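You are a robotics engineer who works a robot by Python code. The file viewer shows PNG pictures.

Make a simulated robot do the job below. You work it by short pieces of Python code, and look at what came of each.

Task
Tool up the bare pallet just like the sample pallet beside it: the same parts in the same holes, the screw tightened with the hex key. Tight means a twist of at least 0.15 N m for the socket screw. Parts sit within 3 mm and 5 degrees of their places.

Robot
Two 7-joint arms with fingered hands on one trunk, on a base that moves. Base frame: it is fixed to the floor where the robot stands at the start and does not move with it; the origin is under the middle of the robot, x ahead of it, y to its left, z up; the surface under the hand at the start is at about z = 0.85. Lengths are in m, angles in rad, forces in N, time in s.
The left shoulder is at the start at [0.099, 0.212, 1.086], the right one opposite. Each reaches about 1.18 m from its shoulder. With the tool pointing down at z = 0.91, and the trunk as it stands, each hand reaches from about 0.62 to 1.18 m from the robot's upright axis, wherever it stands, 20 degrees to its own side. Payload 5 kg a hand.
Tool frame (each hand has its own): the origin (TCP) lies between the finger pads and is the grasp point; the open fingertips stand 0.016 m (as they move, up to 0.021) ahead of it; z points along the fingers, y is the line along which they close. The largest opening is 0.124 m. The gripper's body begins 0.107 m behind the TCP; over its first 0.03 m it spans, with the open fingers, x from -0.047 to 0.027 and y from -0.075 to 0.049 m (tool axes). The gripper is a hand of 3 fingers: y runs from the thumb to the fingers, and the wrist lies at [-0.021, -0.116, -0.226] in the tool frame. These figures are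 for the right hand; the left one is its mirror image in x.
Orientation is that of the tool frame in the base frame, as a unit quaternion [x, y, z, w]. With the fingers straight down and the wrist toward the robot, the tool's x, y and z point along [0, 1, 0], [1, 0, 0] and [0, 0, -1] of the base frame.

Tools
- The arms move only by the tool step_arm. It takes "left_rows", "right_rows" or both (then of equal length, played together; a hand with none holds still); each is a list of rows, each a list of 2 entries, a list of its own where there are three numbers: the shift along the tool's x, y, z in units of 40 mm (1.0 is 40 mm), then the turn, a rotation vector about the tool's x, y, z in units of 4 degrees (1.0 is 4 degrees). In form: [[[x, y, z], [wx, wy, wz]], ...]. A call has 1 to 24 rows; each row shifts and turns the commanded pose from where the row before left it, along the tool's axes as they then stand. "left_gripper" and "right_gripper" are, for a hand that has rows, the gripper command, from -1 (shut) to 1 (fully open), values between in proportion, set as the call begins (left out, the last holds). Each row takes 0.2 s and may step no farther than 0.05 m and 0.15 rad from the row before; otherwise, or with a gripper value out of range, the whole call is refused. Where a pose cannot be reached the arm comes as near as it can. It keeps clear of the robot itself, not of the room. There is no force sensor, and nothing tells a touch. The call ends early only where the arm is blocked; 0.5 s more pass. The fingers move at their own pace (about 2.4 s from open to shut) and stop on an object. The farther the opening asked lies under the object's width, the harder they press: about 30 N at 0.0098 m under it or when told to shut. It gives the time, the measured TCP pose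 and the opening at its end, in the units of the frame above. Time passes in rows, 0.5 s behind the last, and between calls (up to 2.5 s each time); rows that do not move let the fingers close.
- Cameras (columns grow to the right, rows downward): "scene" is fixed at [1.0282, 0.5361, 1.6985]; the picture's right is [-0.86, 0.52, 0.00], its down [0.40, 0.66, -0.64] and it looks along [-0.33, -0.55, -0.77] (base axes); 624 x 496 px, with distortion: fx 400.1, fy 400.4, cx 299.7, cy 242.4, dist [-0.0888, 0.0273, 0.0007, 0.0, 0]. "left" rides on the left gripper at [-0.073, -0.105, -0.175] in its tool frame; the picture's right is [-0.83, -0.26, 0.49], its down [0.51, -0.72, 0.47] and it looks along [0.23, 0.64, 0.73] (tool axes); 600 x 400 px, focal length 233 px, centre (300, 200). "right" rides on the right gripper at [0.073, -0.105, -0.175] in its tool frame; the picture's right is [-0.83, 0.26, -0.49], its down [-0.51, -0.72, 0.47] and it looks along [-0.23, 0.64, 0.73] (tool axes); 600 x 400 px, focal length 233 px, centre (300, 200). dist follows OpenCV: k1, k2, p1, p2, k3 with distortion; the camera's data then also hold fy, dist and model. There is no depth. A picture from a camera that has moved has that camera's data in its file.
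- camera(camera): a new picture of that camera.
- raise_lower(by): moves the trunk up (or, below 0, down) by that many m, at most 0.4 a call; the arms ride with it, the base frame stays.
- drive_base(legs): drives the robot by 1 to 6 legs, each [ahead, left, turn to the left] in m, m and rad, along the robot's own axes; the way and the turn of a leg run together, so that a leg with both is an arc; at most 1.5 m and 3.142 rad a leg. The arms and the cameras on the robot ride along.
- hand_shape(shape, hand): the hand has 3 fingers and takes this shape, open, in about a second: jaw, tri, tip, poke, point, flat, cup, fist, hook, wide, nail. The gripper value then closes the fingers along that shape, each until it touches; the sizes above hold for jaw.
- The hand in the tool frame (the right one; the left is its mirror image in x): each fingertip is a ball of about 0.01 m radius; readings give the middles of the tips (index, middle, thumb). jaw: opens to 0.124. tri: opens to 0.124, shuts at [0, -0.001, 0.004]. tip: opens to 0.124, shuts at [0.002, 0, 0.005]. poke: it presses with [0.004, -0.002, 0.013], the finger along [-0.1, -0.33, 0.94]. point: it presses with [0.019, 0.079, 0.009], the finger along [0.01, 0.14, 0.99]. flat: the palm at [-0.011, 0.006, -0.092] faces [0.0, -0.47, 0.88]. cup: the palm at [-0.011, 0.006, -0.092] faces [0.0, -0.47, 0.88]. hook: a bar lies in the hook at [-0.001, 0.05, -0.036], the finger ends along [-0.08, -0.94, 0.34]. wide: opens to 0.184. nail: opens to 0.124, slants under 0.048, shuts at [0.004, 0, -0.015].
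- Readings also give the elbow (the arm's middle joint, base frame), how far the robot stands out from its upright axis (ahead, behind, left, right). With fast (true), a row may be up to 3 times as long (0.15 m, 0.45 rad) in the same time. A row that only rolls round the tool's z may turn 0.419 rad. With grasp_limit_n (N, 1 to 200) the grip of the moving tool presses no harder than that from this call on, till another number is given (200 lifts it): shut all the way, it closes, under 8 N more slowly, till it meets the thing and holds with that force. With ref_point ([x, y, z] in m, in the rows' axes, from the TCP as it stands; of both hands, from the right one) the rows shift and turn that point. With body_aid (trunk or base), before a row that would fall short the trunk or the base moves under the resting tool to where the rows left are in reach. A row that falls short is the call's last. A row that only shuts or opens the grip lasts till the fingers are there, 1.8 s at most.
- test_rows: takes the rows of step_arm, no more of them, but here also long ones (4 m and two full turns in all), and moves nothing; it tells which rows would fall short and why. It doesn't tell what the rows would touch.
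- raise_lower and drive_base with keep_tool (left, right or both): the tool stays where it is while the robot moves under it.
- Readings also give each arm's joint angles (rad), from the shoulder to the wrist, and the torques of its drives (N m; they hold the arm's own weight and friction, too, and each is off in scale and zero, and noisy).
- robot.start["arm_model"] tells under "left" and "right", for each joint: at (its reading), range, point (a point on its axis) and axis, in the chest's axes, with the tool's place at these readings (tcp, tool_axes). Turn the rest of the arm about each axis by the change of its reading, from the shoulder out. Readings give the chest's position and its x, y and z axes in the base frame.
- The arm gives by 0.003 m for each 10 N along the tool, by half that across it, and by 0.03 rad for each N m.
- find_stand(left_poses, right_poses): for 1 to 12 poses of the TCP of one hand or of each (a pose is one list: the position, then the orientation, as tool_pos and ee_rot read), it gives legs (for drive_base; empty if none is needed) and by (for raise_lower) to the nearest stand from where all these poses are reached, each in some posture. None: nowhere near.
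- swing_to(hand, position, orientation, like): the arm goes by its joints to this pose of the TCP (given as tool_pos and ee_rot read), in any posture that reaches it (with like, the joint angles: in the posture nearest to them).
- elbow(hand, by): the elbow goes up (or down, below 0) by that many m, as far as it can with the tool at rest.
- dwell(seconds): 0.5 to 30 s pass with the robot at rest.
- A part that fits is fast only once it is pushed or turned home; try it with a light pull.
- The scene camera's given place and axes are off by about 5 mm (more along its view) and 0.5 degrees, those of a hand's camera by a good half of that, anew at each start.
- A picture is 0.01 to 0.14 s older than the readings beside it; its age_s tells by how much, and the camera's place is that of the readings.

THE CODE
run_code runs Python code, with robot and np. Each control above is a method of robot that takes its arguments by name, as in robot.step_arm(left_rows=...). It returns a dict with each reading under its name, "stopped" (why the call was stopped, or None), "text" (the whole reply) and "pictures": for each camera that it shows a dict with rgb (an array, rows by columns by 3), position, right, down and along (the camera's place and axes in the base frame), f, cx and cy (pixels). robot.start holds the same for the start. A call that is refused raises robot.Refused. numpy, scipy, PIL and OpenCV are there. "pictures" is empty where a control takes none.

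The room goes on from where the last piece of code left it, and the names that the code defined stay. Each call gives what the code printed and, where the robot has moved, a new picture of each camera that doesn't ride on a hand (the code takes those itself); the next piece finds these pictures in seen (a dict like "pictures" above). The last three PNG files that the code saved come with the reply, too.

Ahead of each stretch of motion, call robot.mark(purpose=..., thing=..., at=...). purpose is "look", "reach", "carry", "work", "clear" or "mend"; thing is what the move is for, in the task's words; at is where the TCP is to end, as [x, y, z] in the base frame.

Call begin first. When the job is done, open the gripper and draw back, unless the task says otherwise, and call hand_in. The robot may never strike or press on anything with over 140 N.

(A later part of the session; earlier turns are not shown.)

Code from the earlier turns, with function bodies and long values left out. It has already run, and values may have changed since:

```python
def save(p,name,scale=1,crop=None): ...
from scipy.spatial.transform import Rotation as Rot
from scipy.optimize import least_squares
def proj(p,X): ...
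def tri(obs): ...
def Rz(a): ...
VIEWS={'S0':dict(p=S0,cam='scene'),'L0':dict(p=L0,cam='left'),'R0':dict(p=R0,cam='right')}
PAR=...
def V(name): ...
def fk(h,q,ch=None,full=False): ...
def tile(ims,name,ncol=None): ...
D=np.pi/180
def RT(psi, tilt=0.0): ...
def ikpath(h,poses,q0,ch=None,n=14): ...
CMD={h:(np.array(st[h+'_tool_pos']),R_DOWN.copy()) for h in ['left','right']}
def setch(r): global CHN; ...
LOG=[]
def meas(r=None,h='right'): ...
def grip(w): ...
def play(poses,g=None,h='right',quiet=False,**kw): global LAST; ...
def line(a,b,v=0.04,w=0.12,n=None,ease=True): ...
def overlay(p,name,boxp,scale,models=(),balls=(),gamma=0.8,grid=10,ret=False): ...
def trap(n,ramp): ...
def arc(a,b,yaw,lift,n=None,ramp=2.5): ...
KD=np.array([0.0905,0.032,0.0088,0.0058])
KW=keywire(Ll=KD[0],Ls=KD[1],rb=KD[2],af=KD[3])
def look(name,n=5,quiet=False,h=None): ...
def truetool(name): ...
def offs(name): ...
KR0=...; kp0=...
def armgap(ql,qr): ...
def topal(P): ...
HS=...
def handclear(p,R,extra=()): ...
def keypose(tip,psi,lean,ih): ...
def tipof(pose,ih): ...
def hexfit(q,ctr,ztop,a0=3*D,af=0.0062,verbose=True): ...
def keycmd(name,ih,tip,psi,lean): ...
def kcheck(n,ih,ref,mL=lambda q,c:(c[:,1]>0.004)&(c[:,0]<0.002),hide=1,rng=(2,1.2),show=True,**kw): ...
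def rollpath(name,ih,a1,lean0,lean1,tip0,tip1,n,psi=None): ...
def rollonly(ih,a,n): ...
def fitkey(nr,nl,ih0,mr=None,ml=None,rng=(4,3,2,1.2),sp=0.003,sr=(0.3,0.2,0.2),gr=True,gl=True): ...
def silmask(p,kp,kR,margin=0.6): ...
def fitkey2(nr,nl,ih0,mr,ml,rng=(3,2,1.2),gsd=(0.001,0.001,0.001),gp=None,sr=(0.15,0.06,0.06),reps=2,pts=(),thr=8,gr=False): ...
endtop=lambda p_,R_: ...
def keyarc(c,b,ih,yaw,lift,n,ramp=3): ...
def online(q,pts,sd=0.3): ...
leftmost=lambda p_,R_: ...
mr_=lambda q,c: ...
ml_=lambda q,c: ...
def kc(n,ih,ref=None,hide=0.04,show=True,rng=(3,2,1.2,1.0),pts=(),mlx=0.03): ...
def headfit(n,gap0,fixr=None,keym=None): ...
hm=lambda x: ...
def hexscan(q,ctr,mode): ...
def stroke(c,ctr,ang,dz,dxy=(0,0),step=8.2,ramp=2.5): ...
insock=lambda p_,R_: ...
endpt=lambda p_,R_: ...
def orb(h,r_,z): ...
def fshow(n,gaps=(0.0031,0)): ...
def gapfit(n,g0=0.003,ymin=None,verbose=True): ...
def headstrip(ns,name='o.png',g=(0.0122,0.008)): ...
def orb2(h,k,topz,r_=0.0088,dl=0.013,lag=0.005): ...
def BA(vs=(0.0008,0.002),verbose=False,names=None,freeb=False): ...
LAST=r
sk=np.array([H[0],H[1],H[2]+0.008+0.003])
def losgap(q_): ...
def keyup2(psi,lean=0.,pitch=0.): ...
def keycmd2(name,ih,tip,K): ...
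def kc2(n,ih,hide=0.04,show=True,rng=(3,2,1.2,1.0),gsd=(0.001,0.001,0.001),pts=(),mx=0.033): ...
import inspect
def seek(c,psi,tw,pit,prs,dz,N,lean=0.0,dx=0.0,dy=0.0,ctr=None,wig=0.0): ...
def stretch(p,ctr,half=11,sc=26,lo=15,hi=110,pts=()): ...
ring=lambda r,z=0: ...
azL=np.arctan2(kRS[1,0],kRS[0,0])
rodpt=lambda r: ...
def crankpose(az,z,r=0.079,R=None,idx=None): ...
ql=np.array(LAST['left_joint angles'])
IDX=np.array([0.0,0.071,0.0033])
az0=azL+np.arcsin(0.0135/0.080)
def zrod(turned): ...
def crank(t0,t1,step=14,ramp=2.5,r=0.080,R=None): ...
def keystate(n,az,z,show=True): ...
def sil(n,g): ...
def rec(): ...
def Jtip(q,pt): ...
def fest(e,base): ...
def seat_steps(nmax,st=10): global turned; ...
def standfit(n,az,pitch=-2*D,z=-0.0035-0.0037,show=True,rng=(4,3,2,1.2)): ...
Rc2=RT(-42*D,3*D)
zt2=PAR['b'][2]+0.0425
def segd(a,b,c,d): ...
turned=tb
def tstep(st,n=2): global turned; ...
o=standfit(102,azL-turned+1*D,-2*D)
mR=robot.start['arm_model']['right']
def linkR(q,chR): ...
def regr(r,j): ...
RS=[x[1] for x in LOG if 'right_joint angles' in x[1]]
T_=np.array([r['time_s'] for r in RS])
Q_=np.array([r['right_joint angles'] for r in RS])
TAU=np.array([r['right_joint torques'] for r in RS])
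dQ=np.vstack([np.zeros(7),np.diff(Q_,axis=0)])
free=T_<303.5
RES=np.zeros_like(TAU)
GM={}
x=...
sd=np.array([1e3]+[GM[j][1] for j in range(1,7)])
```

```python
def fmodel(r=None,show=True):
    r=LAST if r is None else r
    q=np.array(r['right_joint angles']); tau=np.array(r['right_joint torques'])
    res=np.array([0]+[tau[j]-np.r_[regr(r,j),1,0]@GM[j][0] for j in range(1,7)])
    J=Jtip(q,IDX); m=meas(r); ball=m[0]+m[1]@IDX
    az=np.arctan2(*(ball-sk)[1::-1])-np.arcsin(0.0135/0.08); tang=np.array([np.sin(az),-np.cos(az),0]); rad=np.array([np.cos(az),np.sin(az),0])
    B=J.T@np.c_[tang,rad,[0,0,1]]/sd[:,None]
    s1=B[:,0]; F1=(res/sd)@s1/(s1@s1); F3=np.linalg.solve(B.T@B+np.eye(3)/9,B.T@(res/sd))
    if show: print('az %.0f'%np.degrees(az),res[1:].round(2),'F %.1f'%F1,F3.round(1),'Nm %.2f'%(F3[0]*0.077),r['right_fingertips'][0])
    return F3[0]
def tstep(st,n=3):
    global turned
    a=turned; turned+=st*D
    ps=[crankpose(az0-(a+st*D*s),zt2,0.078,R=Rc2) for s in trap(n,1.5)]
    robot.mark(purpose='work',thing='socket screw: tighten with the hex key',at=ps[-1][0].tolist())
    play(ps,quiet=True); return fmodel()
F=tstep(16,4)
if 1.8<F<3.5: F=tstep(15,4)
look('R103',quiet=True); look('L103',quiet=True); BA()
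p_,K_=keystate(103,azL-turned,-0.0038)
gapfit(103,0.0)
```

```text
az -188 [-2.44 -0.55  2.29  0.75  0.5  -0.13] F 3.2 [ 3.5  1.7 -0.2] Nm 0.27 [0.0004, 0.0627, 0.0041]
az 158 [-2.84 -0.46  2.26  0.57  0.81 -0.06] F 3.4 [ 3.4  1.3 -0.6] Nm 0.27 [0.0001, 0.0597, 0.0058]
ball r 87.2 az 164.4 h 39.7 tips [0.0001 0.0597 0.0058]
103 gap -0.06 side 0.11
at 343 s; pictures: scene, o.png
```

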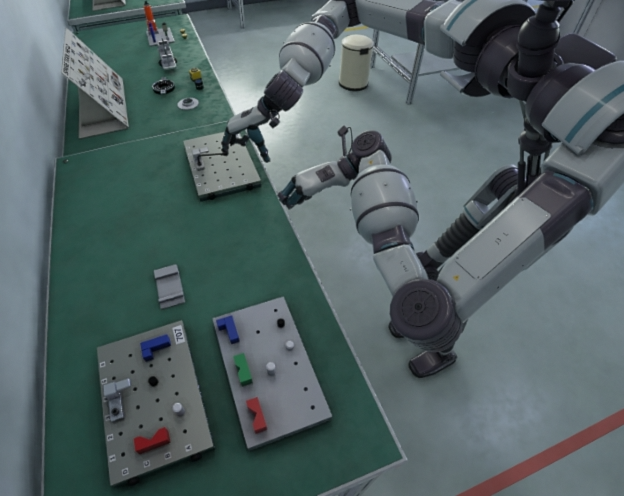

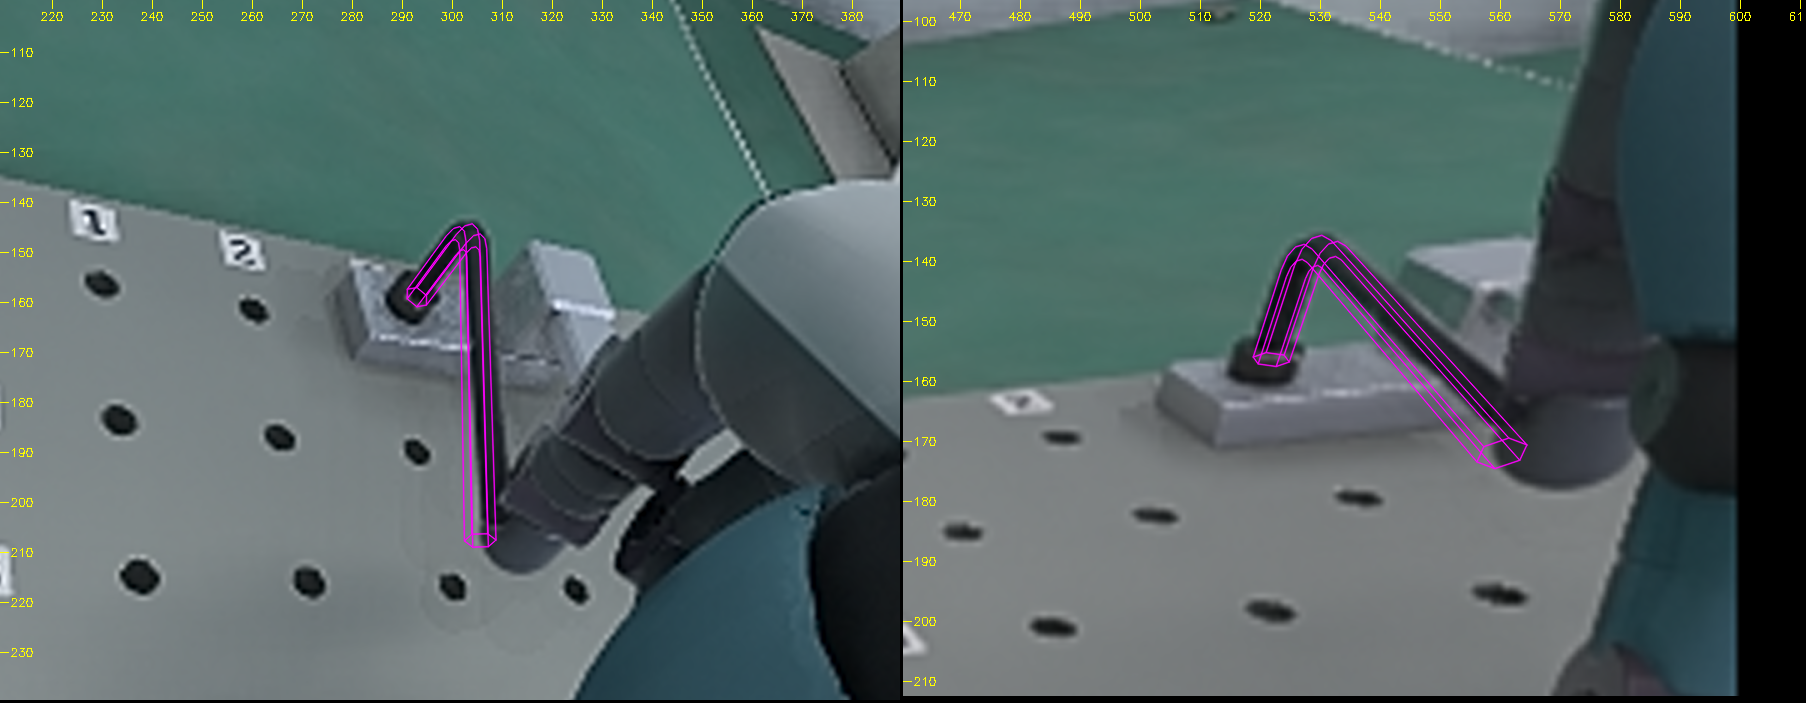

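```python
print(kp0,KR0)
ims=[]
for v in ('R14','L25','L31','R36','R39','R43','L103'):
    if v not in VIEWS: continue
    c_=kp0+KR0@np.array([0.045,0.01,0]); uv=proj(V(v),c_)[0].astype(int)
    d=np.linalg.norm(V(v)['position']-c_); hw=int(233*0.095/d); 
    print(v,uv,round(d,2))
    if not(0<uv[0]<600 and 0<uv[1]<400): continue
    ims.append(overlay(V(v),'t.png',(uv[0]-hw,uv[1]-int(hw*0.8),uv[0]+hw,uv[1]+int(hw*0.8)),max(1,int(round(300/hw))),models=[(KW,kp0,KR0)],ret=True,grid=20))
tile(ims,'o.png',3)
```

```text
[ 0.9934 -0.1437  0.8652] [[ 0.1382  0.9904  0.0028]
 [ 0.9904 -0.1383  0.0011]
 [ 0.0014  0.0026 -1.    ]]
R14 [439 281] 0.42
L25 [322 256] 0.26
L31 [348 152] 0.22
R36 [162 159] 0.3
R39 [149 186] 0.21
R43 [148 189] 0.21
L103 [273 163] 0.57
at 343 s; pictures: o.png
```

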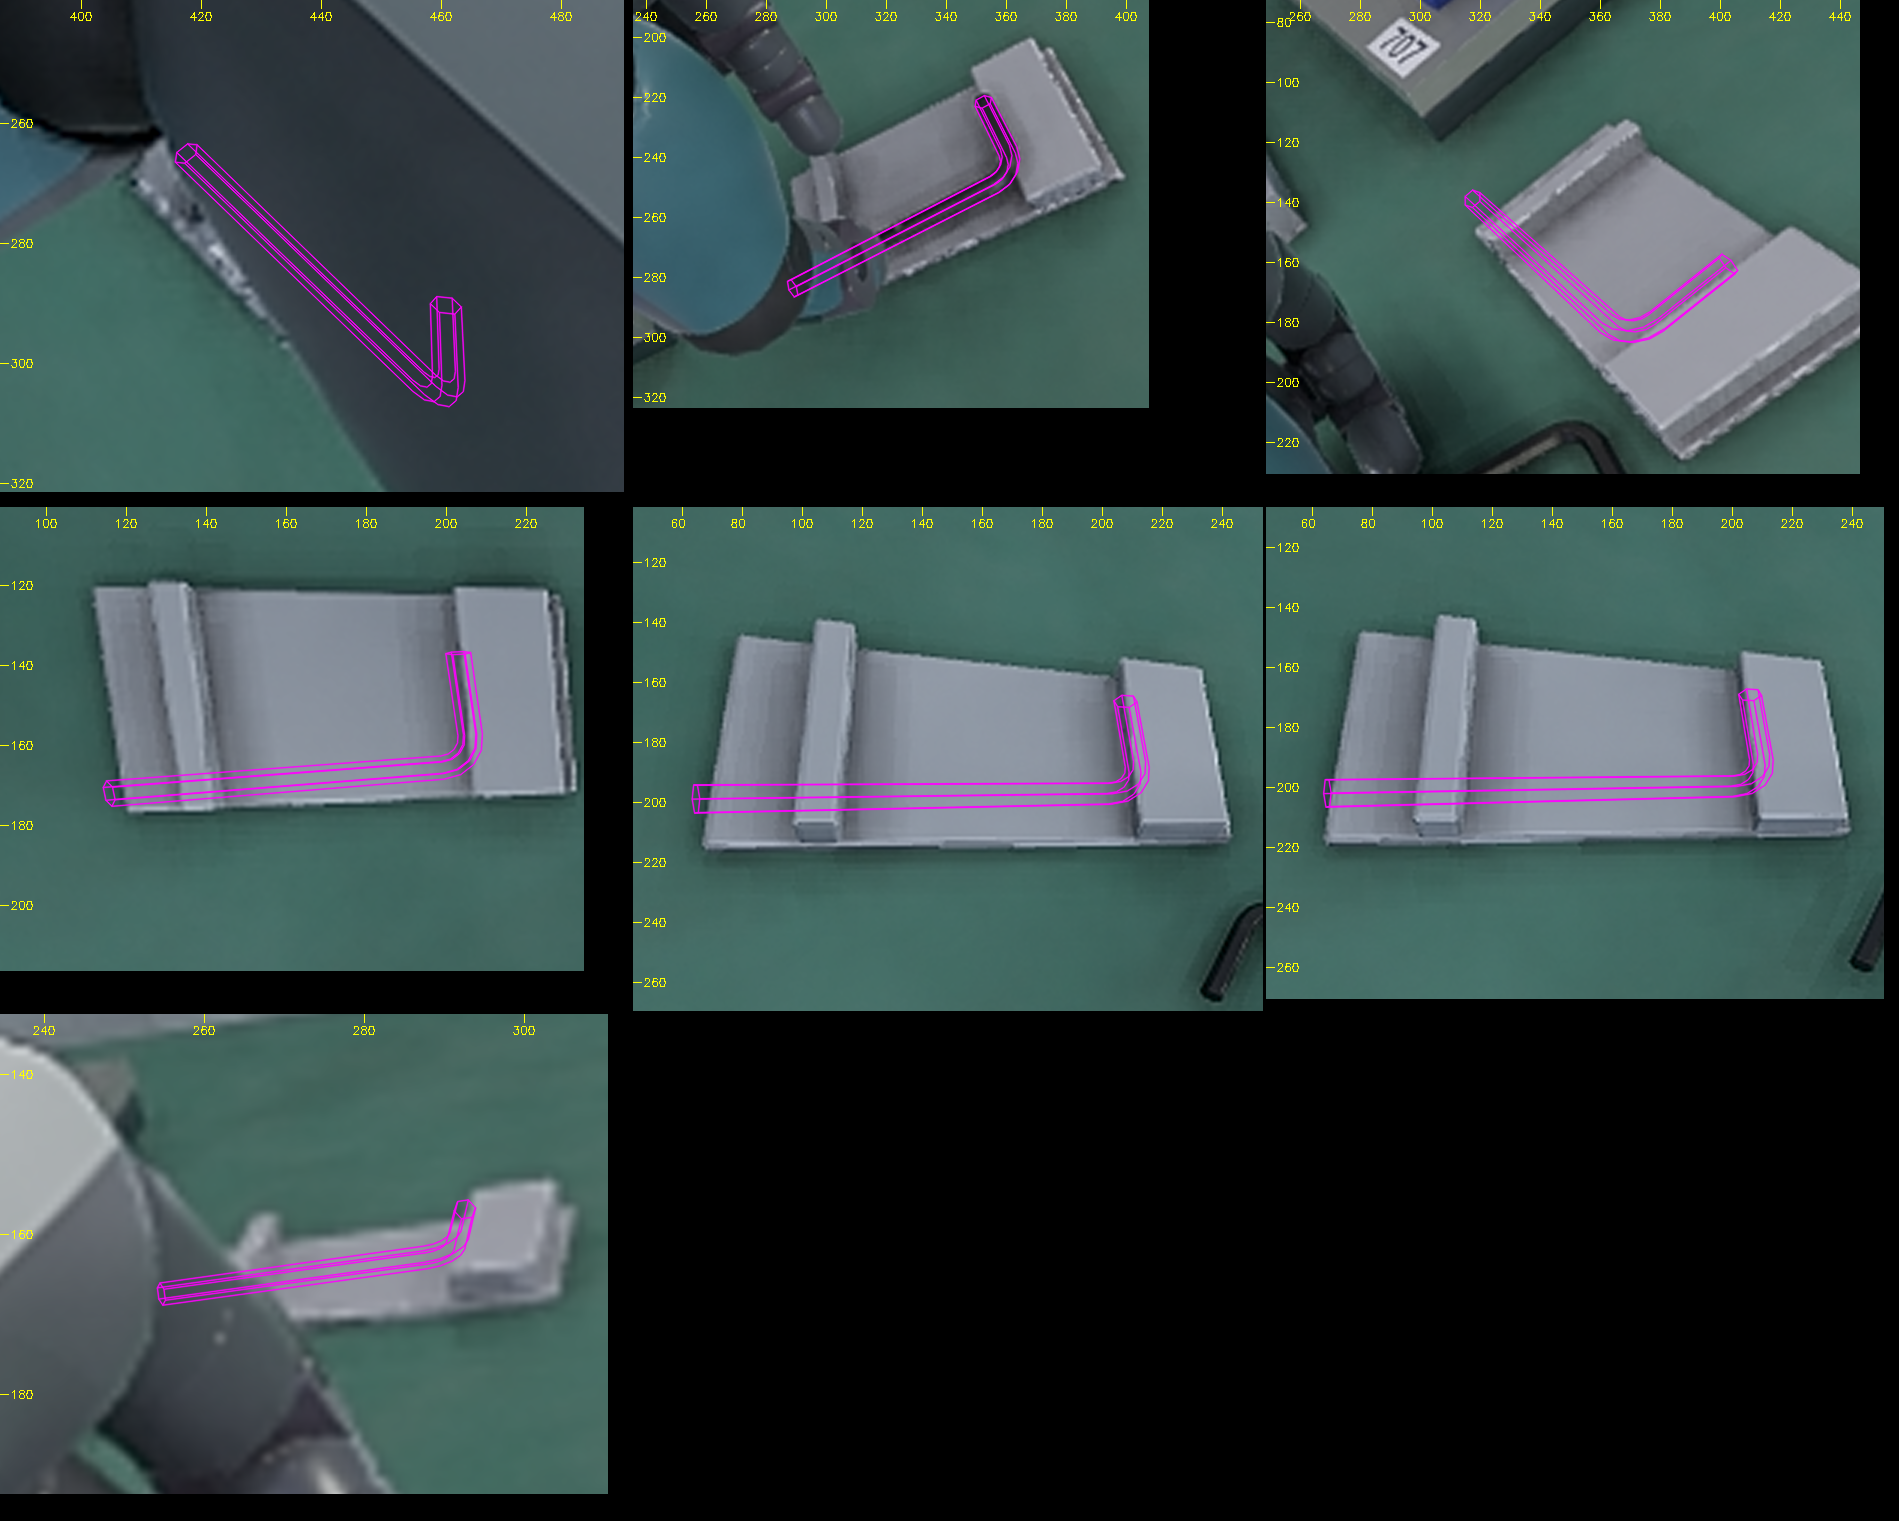

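```python
azF=160.5*D
def gripPose(azL_,pitch=-2*D,tilt=-28*D,d=0.034,corner=None):
    corner=np.array([sk[0],sk[1],PAR['b'][2]+0.0473]) if corner is None else corner
    L=np.array([np.cos(azL_)*np.cos(pitch),np.sin(azL_)*np.cos(pitch),np.sin(pitch)])
    R=RT(azL_-np.pi/2,tilt)
    ey=Rz(azL_-np.pi/2)@np.array([1.,0,0])
    R=Rot.from_rotvec(ey*pitch).as_matrix()@R
    return (corner+L*d-R@np.array([0.004,-0.0008,-0.0078]),R)
G=gripPose(azF); print(G, G[1][:,0])
hov=(G[0]-G[1][:,2]*0.020+np.array([0,0,0.002]),G[1])
c=CMD['right']; az=az0-turned; ccw=np.array([-np.sin(az),np.cos(az),0])
a1=(c[0]+ccw*0.008+np.array([0,0,0.003]),c[1]); a2=(c[0]+ccw*0.014+np.array([0,0,0.018]),c[1]); a3=(c[0]+ccw*0.016+np.array([0,0,0.034]),c[1])
ps=arc(a3,hov,112.5*D,0.02); print(len(ps))
q0=np.array(LAST['right_joint angles']); res=ikpath('right',[a1,a2,a3]+ps+[G],q0,CHN)
for r in res[::3]+[res[-1]]: print(r[0].round(2),'%.4f'%r[1],'%.3f'%armgap(ql,r[0]))
print(handclear(*G),handclear(*hov)); print(np.round(HS,4) if isinstance(HS,np.ndarray) else HS)
```

```text
(array([ 0.7545, -0.4778,  0.9167]), array([[-0.9421,  0.3102, -0.1277],
       [ 0.3336,  0.8268, -0.4528],
       [-0.0349, -0.4692, -0.8824]])) [-0.9421  0.3336 -0.0349]
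16
[ 1.67  1.34 -1.57  2.12  0.64 -1.26  1.52] 0.0000 0.107
[ 1.67  1.37 -1.5   2.12  0.72 -1.25  1.42] 0.0000 0.132
[ 1.69  1.37 -1.45  1.99  1.01 -1.05  0.87] 0.0000 0.172
[ 1.7   1.29 -1.41  1.79  1.36 -1.04  0.22] 0.0000 0.211
[ 1.71  1.16 -1.38  1.6   1.56 -1.19 -0.33] 0.0000 0.241
[ 1.72  1.04 -1.38  1.46  1.59 -1.34 -0.78] 0.0000 0.231
[ 1.73  0.98 -1.4   1.4   1.56 -1.41 -1.04] 0.0000 0.223
[ 1.7   0.98 -1.4   1.38  1.56 -1.38 -1.07] 0.0000 0.222
(0.0266, 8, 4) (0.0434, 8, 4)
[[ 0.0105 -0.037  -0.0232  0.0115]
 [-0.015  -0.038  -0.025   0.012 ]
 [-0.005  -0.05   -0.062   0.021 ]
 [ 0.014   0.029  -0.0168  0.0087]
 [-0.002   0.029  -0.0168  0.0087]
 [ 0.016   0.05   -0.041   0.0105]
 [-0.025   0.035  -0.038   0.012 ]
 [-0.003   0.037  -0.04    0.012 ]
 [ 0.0063  0.0094 -0.0149  0.011 ]
 [ 0.0037 -0.011  -0.017   0.012 ]
 [ 0.      0.05   -0.09    0.025 ]
 [ 0.073  -0.105  -0.175   0.03  ]]
at 343 s; pictures: none, as the robot has not moved
```

```python
robot.mark(purpose='reach',thing='hex key, to lift it out of the screw',at=G[0].tolist())
play([a1,a2,a3],quiet=True); fmodel()
ps=arc(a3,hov,112.5*D,0.02)
play(ps,g=grip(0.020))
look('R104',quiet=True); look('L104',quiet=True); BA(); offs('R104')
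turnedF=(azL-azF)%(2*np.pi)+6*np.pi
p_,K_=keystate(104,azF,-0.0038)
save(V('R104'),'r.png',2)
```

```text
az 169 [-0.56 -0.32 -0.44 -0.02 -0.06  0.  ] F -0.3 [-0.4 -0.7 -0.9] Nm -0.03 [-0.0011, 0.0671, 0.0043]
t 348.9 pos [ 0.7581 -0.4681  0.9367] err mm [1.  0.6 0.4] rot err [-0.0055  0.0011  0.0029] w 0.0208
  q [1.855, 0.983, -1.585, 1.405, 1.637, -1.339, -1.044] tau [40.24, 4.12, 20.49, 1.11, 0.35, 0.11, -0.14] tips [[0.0044, 0.0196, -0.0154], [-0.0136, -0.0043, -0.0577], [0.0028, -0.0204, -0.0169]]
true-cmd mm [1.02 0.05 0.04] [-0.0054 -0.0008  0.0028] true [ 0.7581 -0.4687  0.9364]
ball r 46.3 az 117.8 h 62.8 tips [ 0.0044  0.0196 -0.0154]
at 349 s; pictures: scene, o.png, r.png
```

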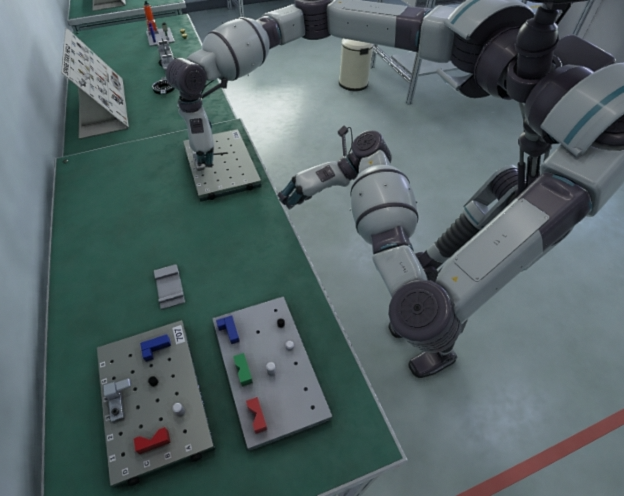

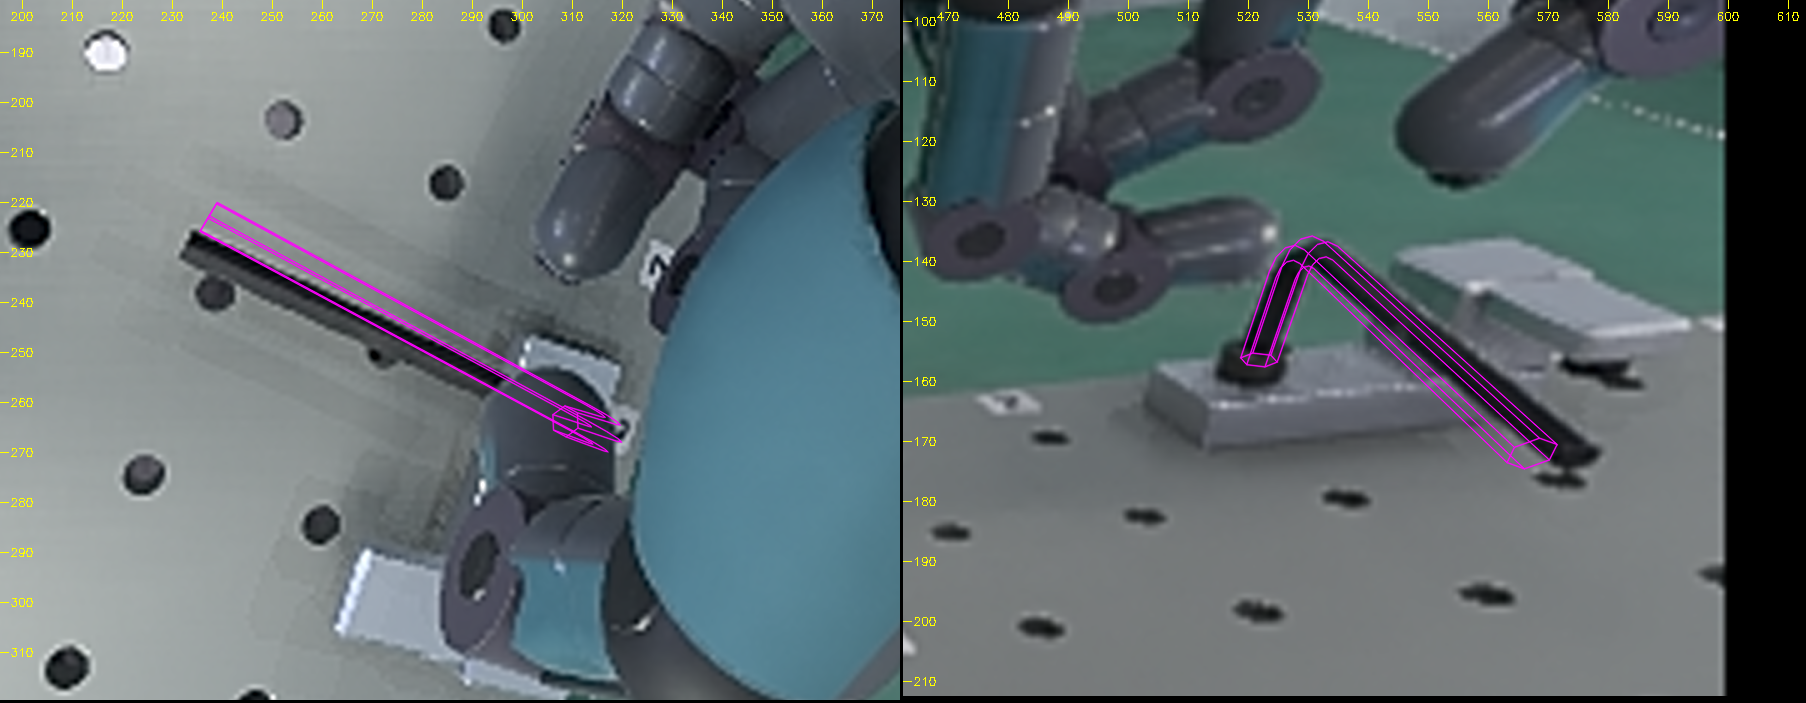

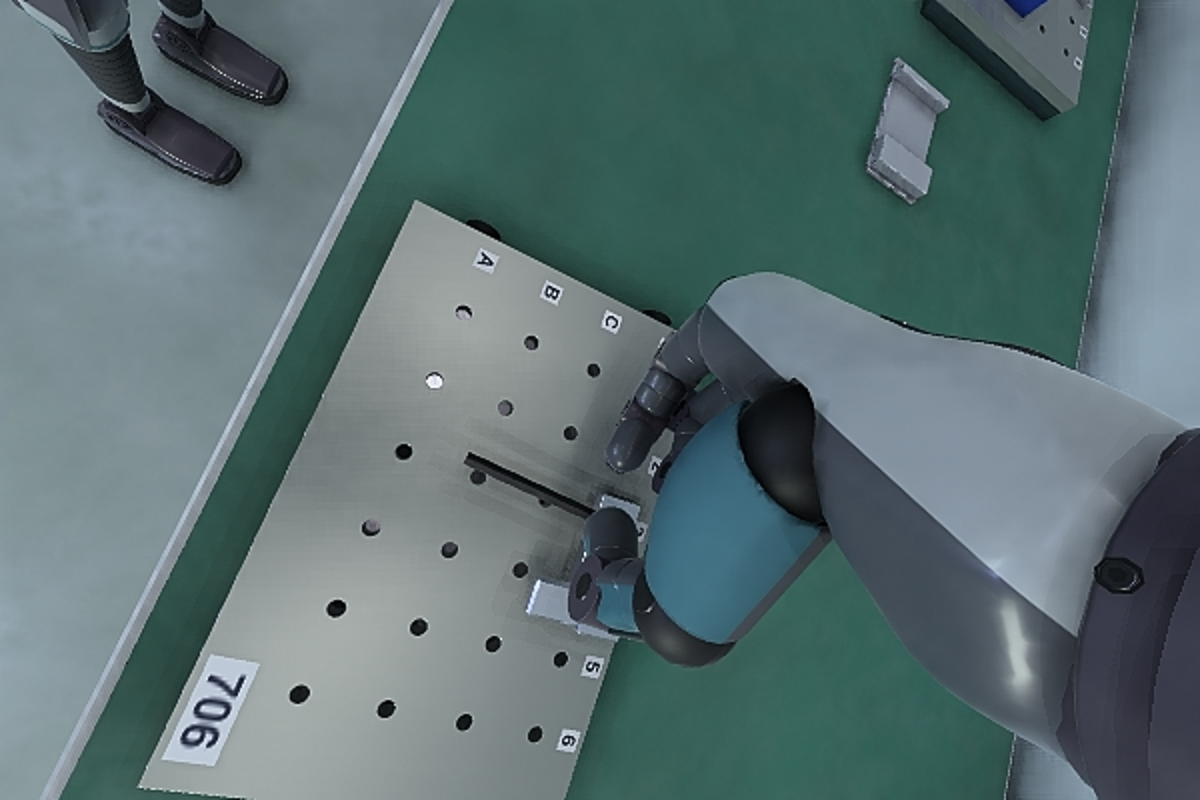

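```python
def tipfixed(n,az,pitch,use=('R','L'),rng=(4,2.5,1.5,1.2),show=True,hideR=0.035):
    # key with its tip held at the socket's floor; free: yaw, pitch, lean, depth
    t=truetool('R%d'%n)
    K=keyup2(az+np.pi/2,0.0,0.0); ey=Rz(az+np.pi/2)@np.array([1.,0,0]); K=Rot.from_rotvec(-ey*pitch).as_matrix()@K
    tip=np.array([sk[0],sk[1],PAR['b'][2]+0.0155])
    def pose(x):
        R=Rot.from_rotvec(x[:3]).as_matrix()@K; return tip+np.array([0,0,x[3]])-R@np.array([0,KD[1],0]),R
    x=np.zeros(4)
    from scipy.ndimage import map_coordinates
    for rg in rng:
        obs=[]
        p,R=pose(x)
        for v in use:
            q=V('%s%d'%(v,n)); im=np.asarray(q['rgb'],float).mean(2)
            pts=[(np.array([s,0,0]),np.array([1.,0,0])) for s in np.arange(hideR if v=='R' else 0.014,0.087,0.003)]
            if v=='L': pts+=[(np.array([0,s,0]),np.array([0,1.,0])) for s in np.arange(0.012,0.025,0.002)]
            for P,d in pts:
                uv=proj(q,p+R@P)[0]; tg=proj(q,p+R@(P+d*0.001))[0]-uv; tg/=np.linalg.norm(tg); nn=np.array([-tg[1],tg[0]])
                if not(8<uv[0]<592 and 8<uv[1]<392): continue
                hw=233*0.0032/((p+R@P-q['position'])@np.array(q['along']))*np.linalg.norm(proj(q,p+R@P+0.001*np.cross(R@d,(p+R@P-q['position'])/np.linalg.norm(p+R@P-q['position']))/np.linalg.norm(np.cross(R@d,(p+R@P-q['position'])/np.linalg.norm(p+R@P-q['position']))))[0]-uv)/(233*0.001/((p+R@P-q['position'])@np.array(q['along'])))
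                ss=np.arange(-rg,rg+0.01,0.1)
                def I(s): return map_coordinates(im,[uv[1]+nn[1]*s,uv[0]+nn[0]*s],order=1,mode='nearest')
                g1=I(ss+hw+0.6)-I(ss+hw-0.6); g2=I(ss-hw-0.6)-I(ss-hw+0.6)
                sc=np.minimum(g1,40)+np.minimum(g2,40)+0.15*(g1+g2); k=np.argmax(sc)
                if min(g1[k],g2[k])>8: obs.append((q,P,nn,uv+nn*ss[k]))
        def fun(x):
            p,R=pose(x); L=R[:,0]
            return np.r_[[(proj(q,p+R@P)[0]-u)@nn/0.3 for q,P,nn,u in obs],x[3]/0.001,(x[:3]@K[:,0])/0.06]
        s=least_squares(fun,x,loss='soft_l1',x_scale=[0.01,0.01,0.01,0.001]); x=s.x
    p,R=pose(x); ey=np.cross([0,0,1],R[:,0]); ey/=np.linalg.norm(ey)
    print(len(obs),'rms %.2f'%(np.sqrt(np.mean(s.fun[:-2]**2))*0.3),'az %.1f pitch %.1f lean %.1f depth %.1f'%(np.degrees(np.arctan2(R[1,0],R[0,0])),np.degrees(np.arcsin(R[2,0])),np.degrees(np.arcsin(R[:,1]@ey)),x[3]*1000),'corner',topal(p))
    if show:
        ims=[]
        for v,sc,hw in (('R%d'%n,7,(65,50)),('L%d'%n,9,(50,39))):
            uv=proj(V(v),p+R@np.array([0.04,0.005,0]))[0].astype(int)
            ims.append(overlay(V(v),'t.png',(uv[0]-hw[0],uv[1]-hw[1],uv[0]+hw[0],uv[1]+hw[1]),sc,models=[(KW,p,R)],ret=True))
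        tile(ims,'o.png',2)
    return p,R
kpT,kRT=tipfixed(104,165*D,-3*D)
print(tri([(V('R104'),(232.5,228.5)),(V('L104'),(575,172))]), kpT+kRT[:,0]*0.0905)
```

```text
45 rms 0.34 az 164.1 pitch -5.1 lean 0.4 depth -0.3 corner [117.2  79.5  47. ]
(array([ 0.6937, -0.4588,  0.9181]), [array([ 0.3 , -0.14]), array([0.38, 0.07])]) [ 0.6942 -0.4592  0.9168]
at 349 s; pictures: o.png
```

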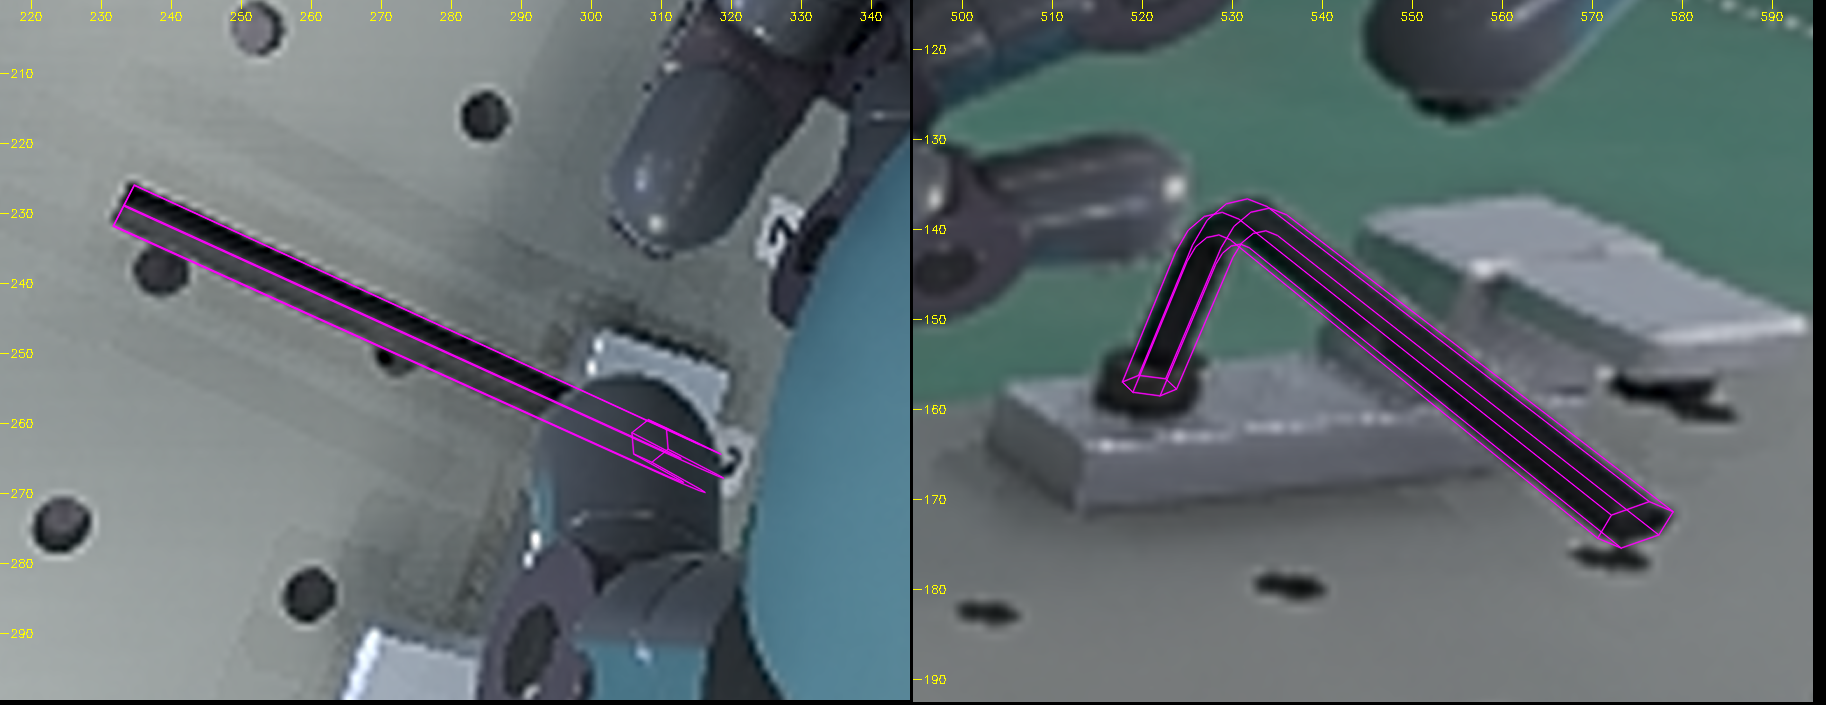

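```python
def cmdfor(name,T):
    t=truetool(name); c=CMD['right']
    dR=t[1]@c[1].T
    return (T[0]-(t[0]-c[0]),dR.T@T[1])
rp=kpT+kRT[:,0]*0.035
Gt=gripPose(164.6*D,pitch=-2.5*D,tilt=-29*D)
Gt=(rp-Gt[1]@np.array([0.004,-0.0008,-0.0068]),Gt[1])
Gc=cmdfor('R104',Gt); print(Gc[0],handclear(*Gt))
play(line(CMD['right'],Gc,n=4))
look('R105',quiet=True); look('L105',quiet=True); BA(); offs('R105')
kpT2,kRT2=tipfixed(105,164*D,-5*D,hideR=0.05)
t=truetool('R105'); print('rod in tool',t[1].T@(kpT2+kRT2[:,0]*0.035-t[0])*1000, t[1].T@(rp-t[0])*1000, (t[1].T@kRT2).round(3))
```

```text
[ 0.7498 -0.4781  0.9155] (0.0279, 9, 3)
t 350.2 pos [ 0.7502 -0.4777  0.914 ] err mm [ 0.4  0.4 -1.5] rot err [-0.0055  0.0004 -0.0036] w 0.0208
  q [1.819, 0.991, -1.593, 1.403, 1.623, -1.309, -1.119] tau [39.21, 4.58, 20.4, 1.44, 0.33, 0.18, -0.11] tips [[0.0044, 0.0196, -0.0154], [-0.0136, -0.0043, -0.0577], [0.0028, -0.0204, -0.0169]]
true-cmd mm [ 1.15 -0.22 -0.19] [-0.0045 -0.0018 -0.0031] true [ 0.7509 -0.4783  0.9153]
38 rms 0.20 az 164.2 pitch -5.3 lean 1.0 depth 0.2 corner [117.1  79.2  47.6]
rod in tool [ 4.3054 -0.6665 -7.5723] [ 4.1992 -0.7284 -7.1086] [[ 0.999 -0.048  0.003]
 [ 0.025  0.468 -0.883]
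 [ 0.041  0.882  0.469]]
at 350 s; pictures: scene, o.png
```

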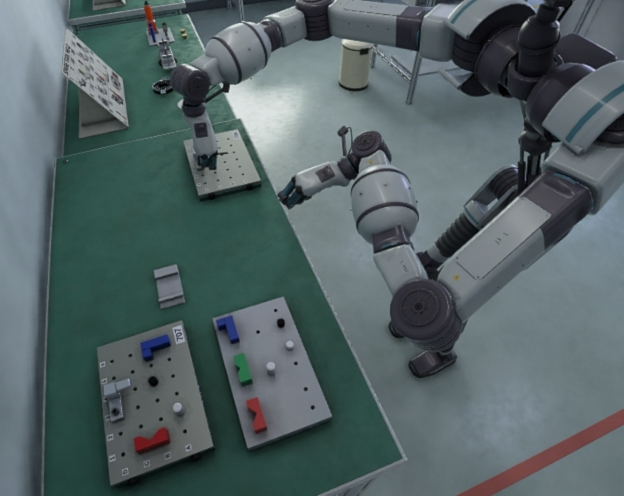

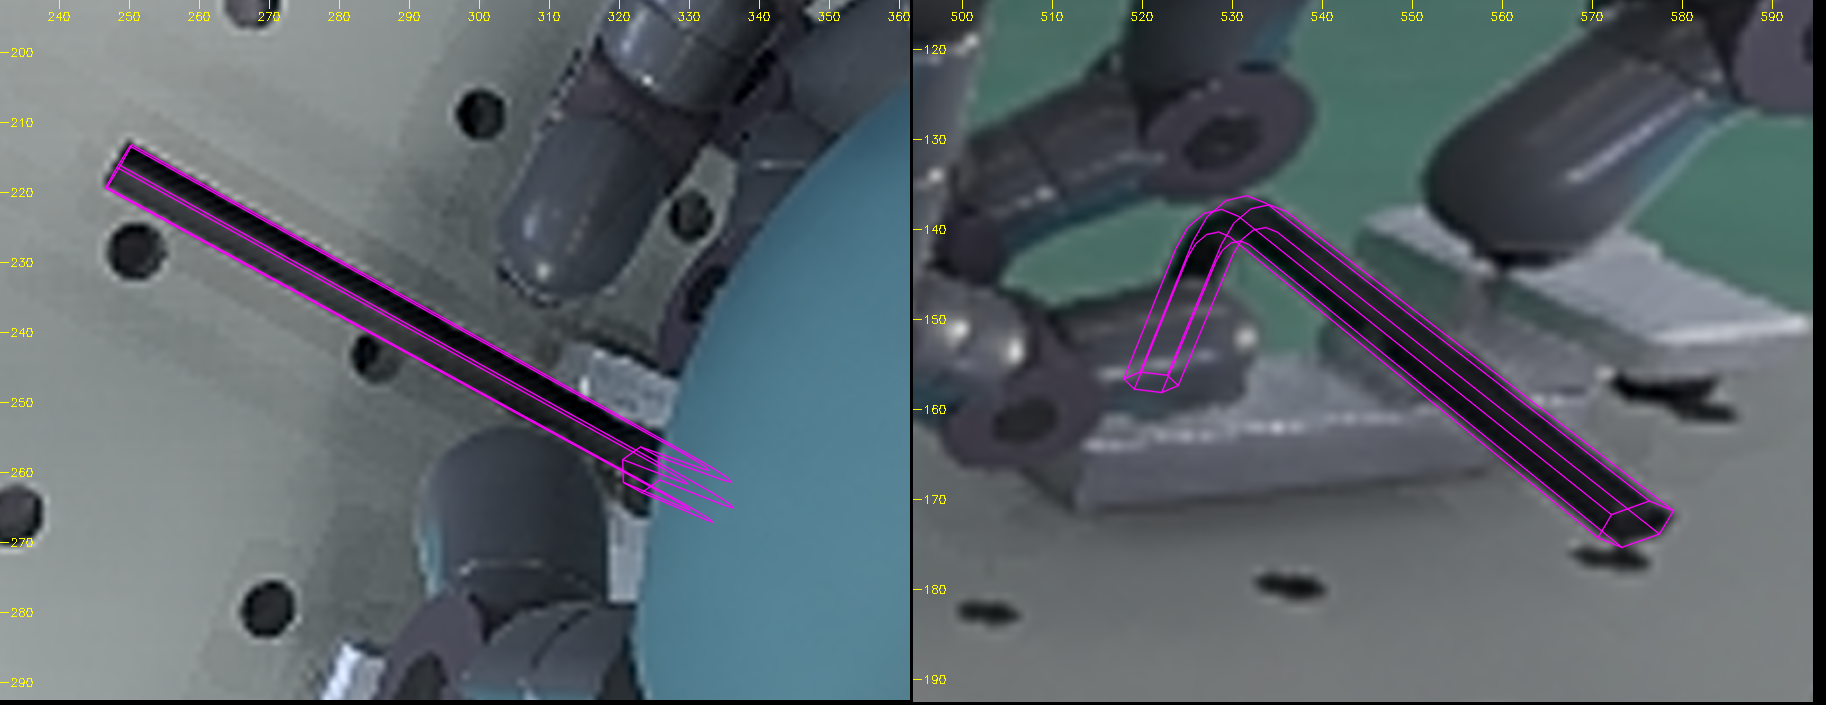

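```python
c=CMD['right']
play([c],g=-1,grasp_limit_n=5)
look('R106',quiet=True); look('L106',quiet=True); BA(); offs('R106')
kpT3,kRT3=tipfixed(106,164*D,-4*D,hideR=0.05)
t=truetool('R106'); print('rod in tool',t[1].T@(kpT3+kRT3[:,0]*0.035-t[0])*1000, (t[1].T@kRT3).round(3))
```

```text
t 351.7 pos [ 0.7504 -0.4776  0.9141] err mm [ 0.6  0.5 -1.4] rot err [-0.0055  0.0004 -0.0036] w 0.0001
  q [1.819, 0.991, -1.593, 1.403, 1.623, -1.309, -1.117] tau [39.08, 3.9, 20.39, 0.99, 0.45, -0.05, -0.12] tips [[0.0059, 0.009, -0.0144], [-0.0128, -0.0045, -0.0591], [0.0031, -0.0116, -0.0166]]
true-cmd mm [ 1.27 -0.1  -0.02] [-0.0046 -0.0015 -0.0033] true [ 0.7511 -0.4782  0.9154]
26 rms 0.17 az 164.4 pitch -4.0 lean 0.5 depth 0.2 corner [117.8  79.5  47.6]
rod in tool [ 3.7083 -1.4701 -7.8715] [[ 1.    -0.026 -0.003]
 [ 0.01   0.476 -0.879]
 [ 0.024  0.879  0.476]]
at 352 s; pictures: scene, o.png
```

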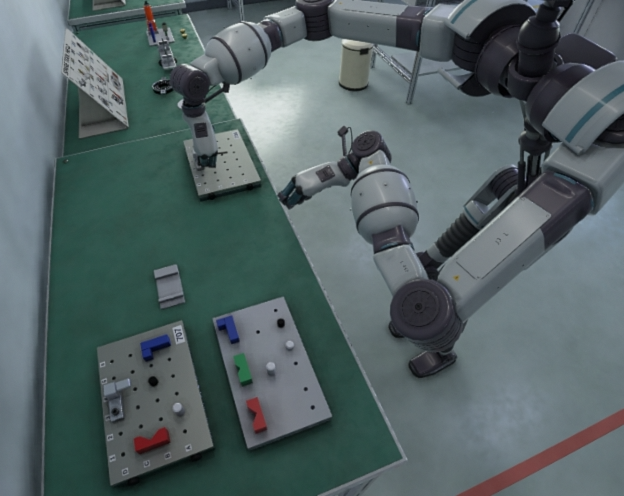

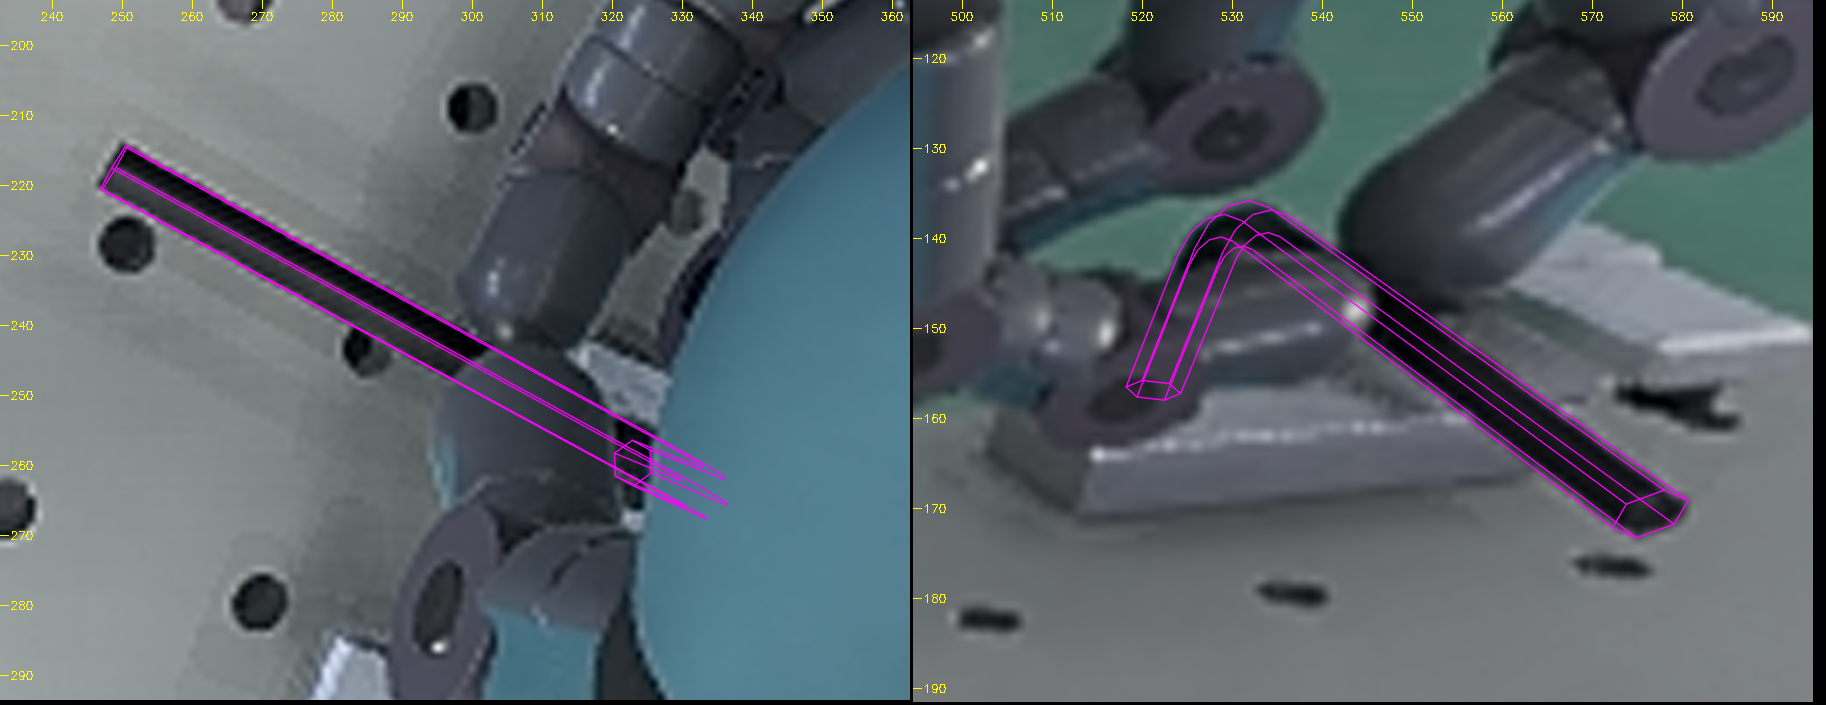

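```python
ihX=(t[1].T@(kpT3-t[0]),t[1].T@kRT3)
c=CMD['right']; tipW=kpT3+kRT3[:,1]*KD[1]; ey=np.cross([0,0,1],kRT3[:,0]); ey/=np.linalg.norm(ey)
ps=[]
for a,dz in ((1.5,0),(3.0,0.0006),(3.4,0.002),(3.4,0.0045),(3.4,0.009),(3.4,0.015),(3.4,0.019)):
    Q=Rot.from_rotvec(-ey*a*D).as_matrix()
    ps.append((tipW+Q@(c[0]-tipW)+np.array([0,0,dz]),Q@c[1]))
print(np.degrees(np.arcsin((ps[-1][1]@c[1].T@kRT3)[2,0])))
robot.mark(purpose='carry',thing='hex key out of the screw',at=ps[-1][0].tolist())
play(ps)
look('R107',quiet=True); look('L107',quiet=True); BA(); offs('R107')
t=truetool('R107'); kp_,kR_=t[0]+t[1]@ihX[0],t[1]@ihX[1]
ims=[]
for v,sc,hw in (('R107',7,(65,50)),('L107',9,(50,39))):
    uv=proj(V(v),kp_+kR_@np.array([0.04,0.012,0]))[0].astype(int)
    ims.append(overlay(V(v),'t.png',(uv[0]-hw[0],uv[1]-hw[1],uv[0]+hw[0],uv[1]+hw[1]),sc,models=[(KW,kp_,kR_)],ret=True))
tile(ims,'o.png',2); gapfit(107,0.0)
```

```text
-0.5949395258196379
t 353.5 pos [ 0.7522 -0.4785  0.9375] err mm [ 1.1 -0.1  1. ] rot err [-0.0048  0.0008  0.0023] w 0.0001
  q [1.84, 0.967, -1.58, 1.358, 1.658, -1.4, -1.136] tau [39.76, 3.08, 19.94, 0.87, 0.42, -0.08, -0.12] tips [[0.0072, 0.0085, -0.0146], [-0.0134, -0.0044, -0.069], [0.0031, -0.0116, -0.0166]]
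true-cmd mm [0.5  0.3  0.82] [-0.0048 -0.0018  0.0009] true [ 0.7516 -0.4781  0.9373]
107 gap -0.29 side 0.12
at 353 s; pictures: scene, o.png
```

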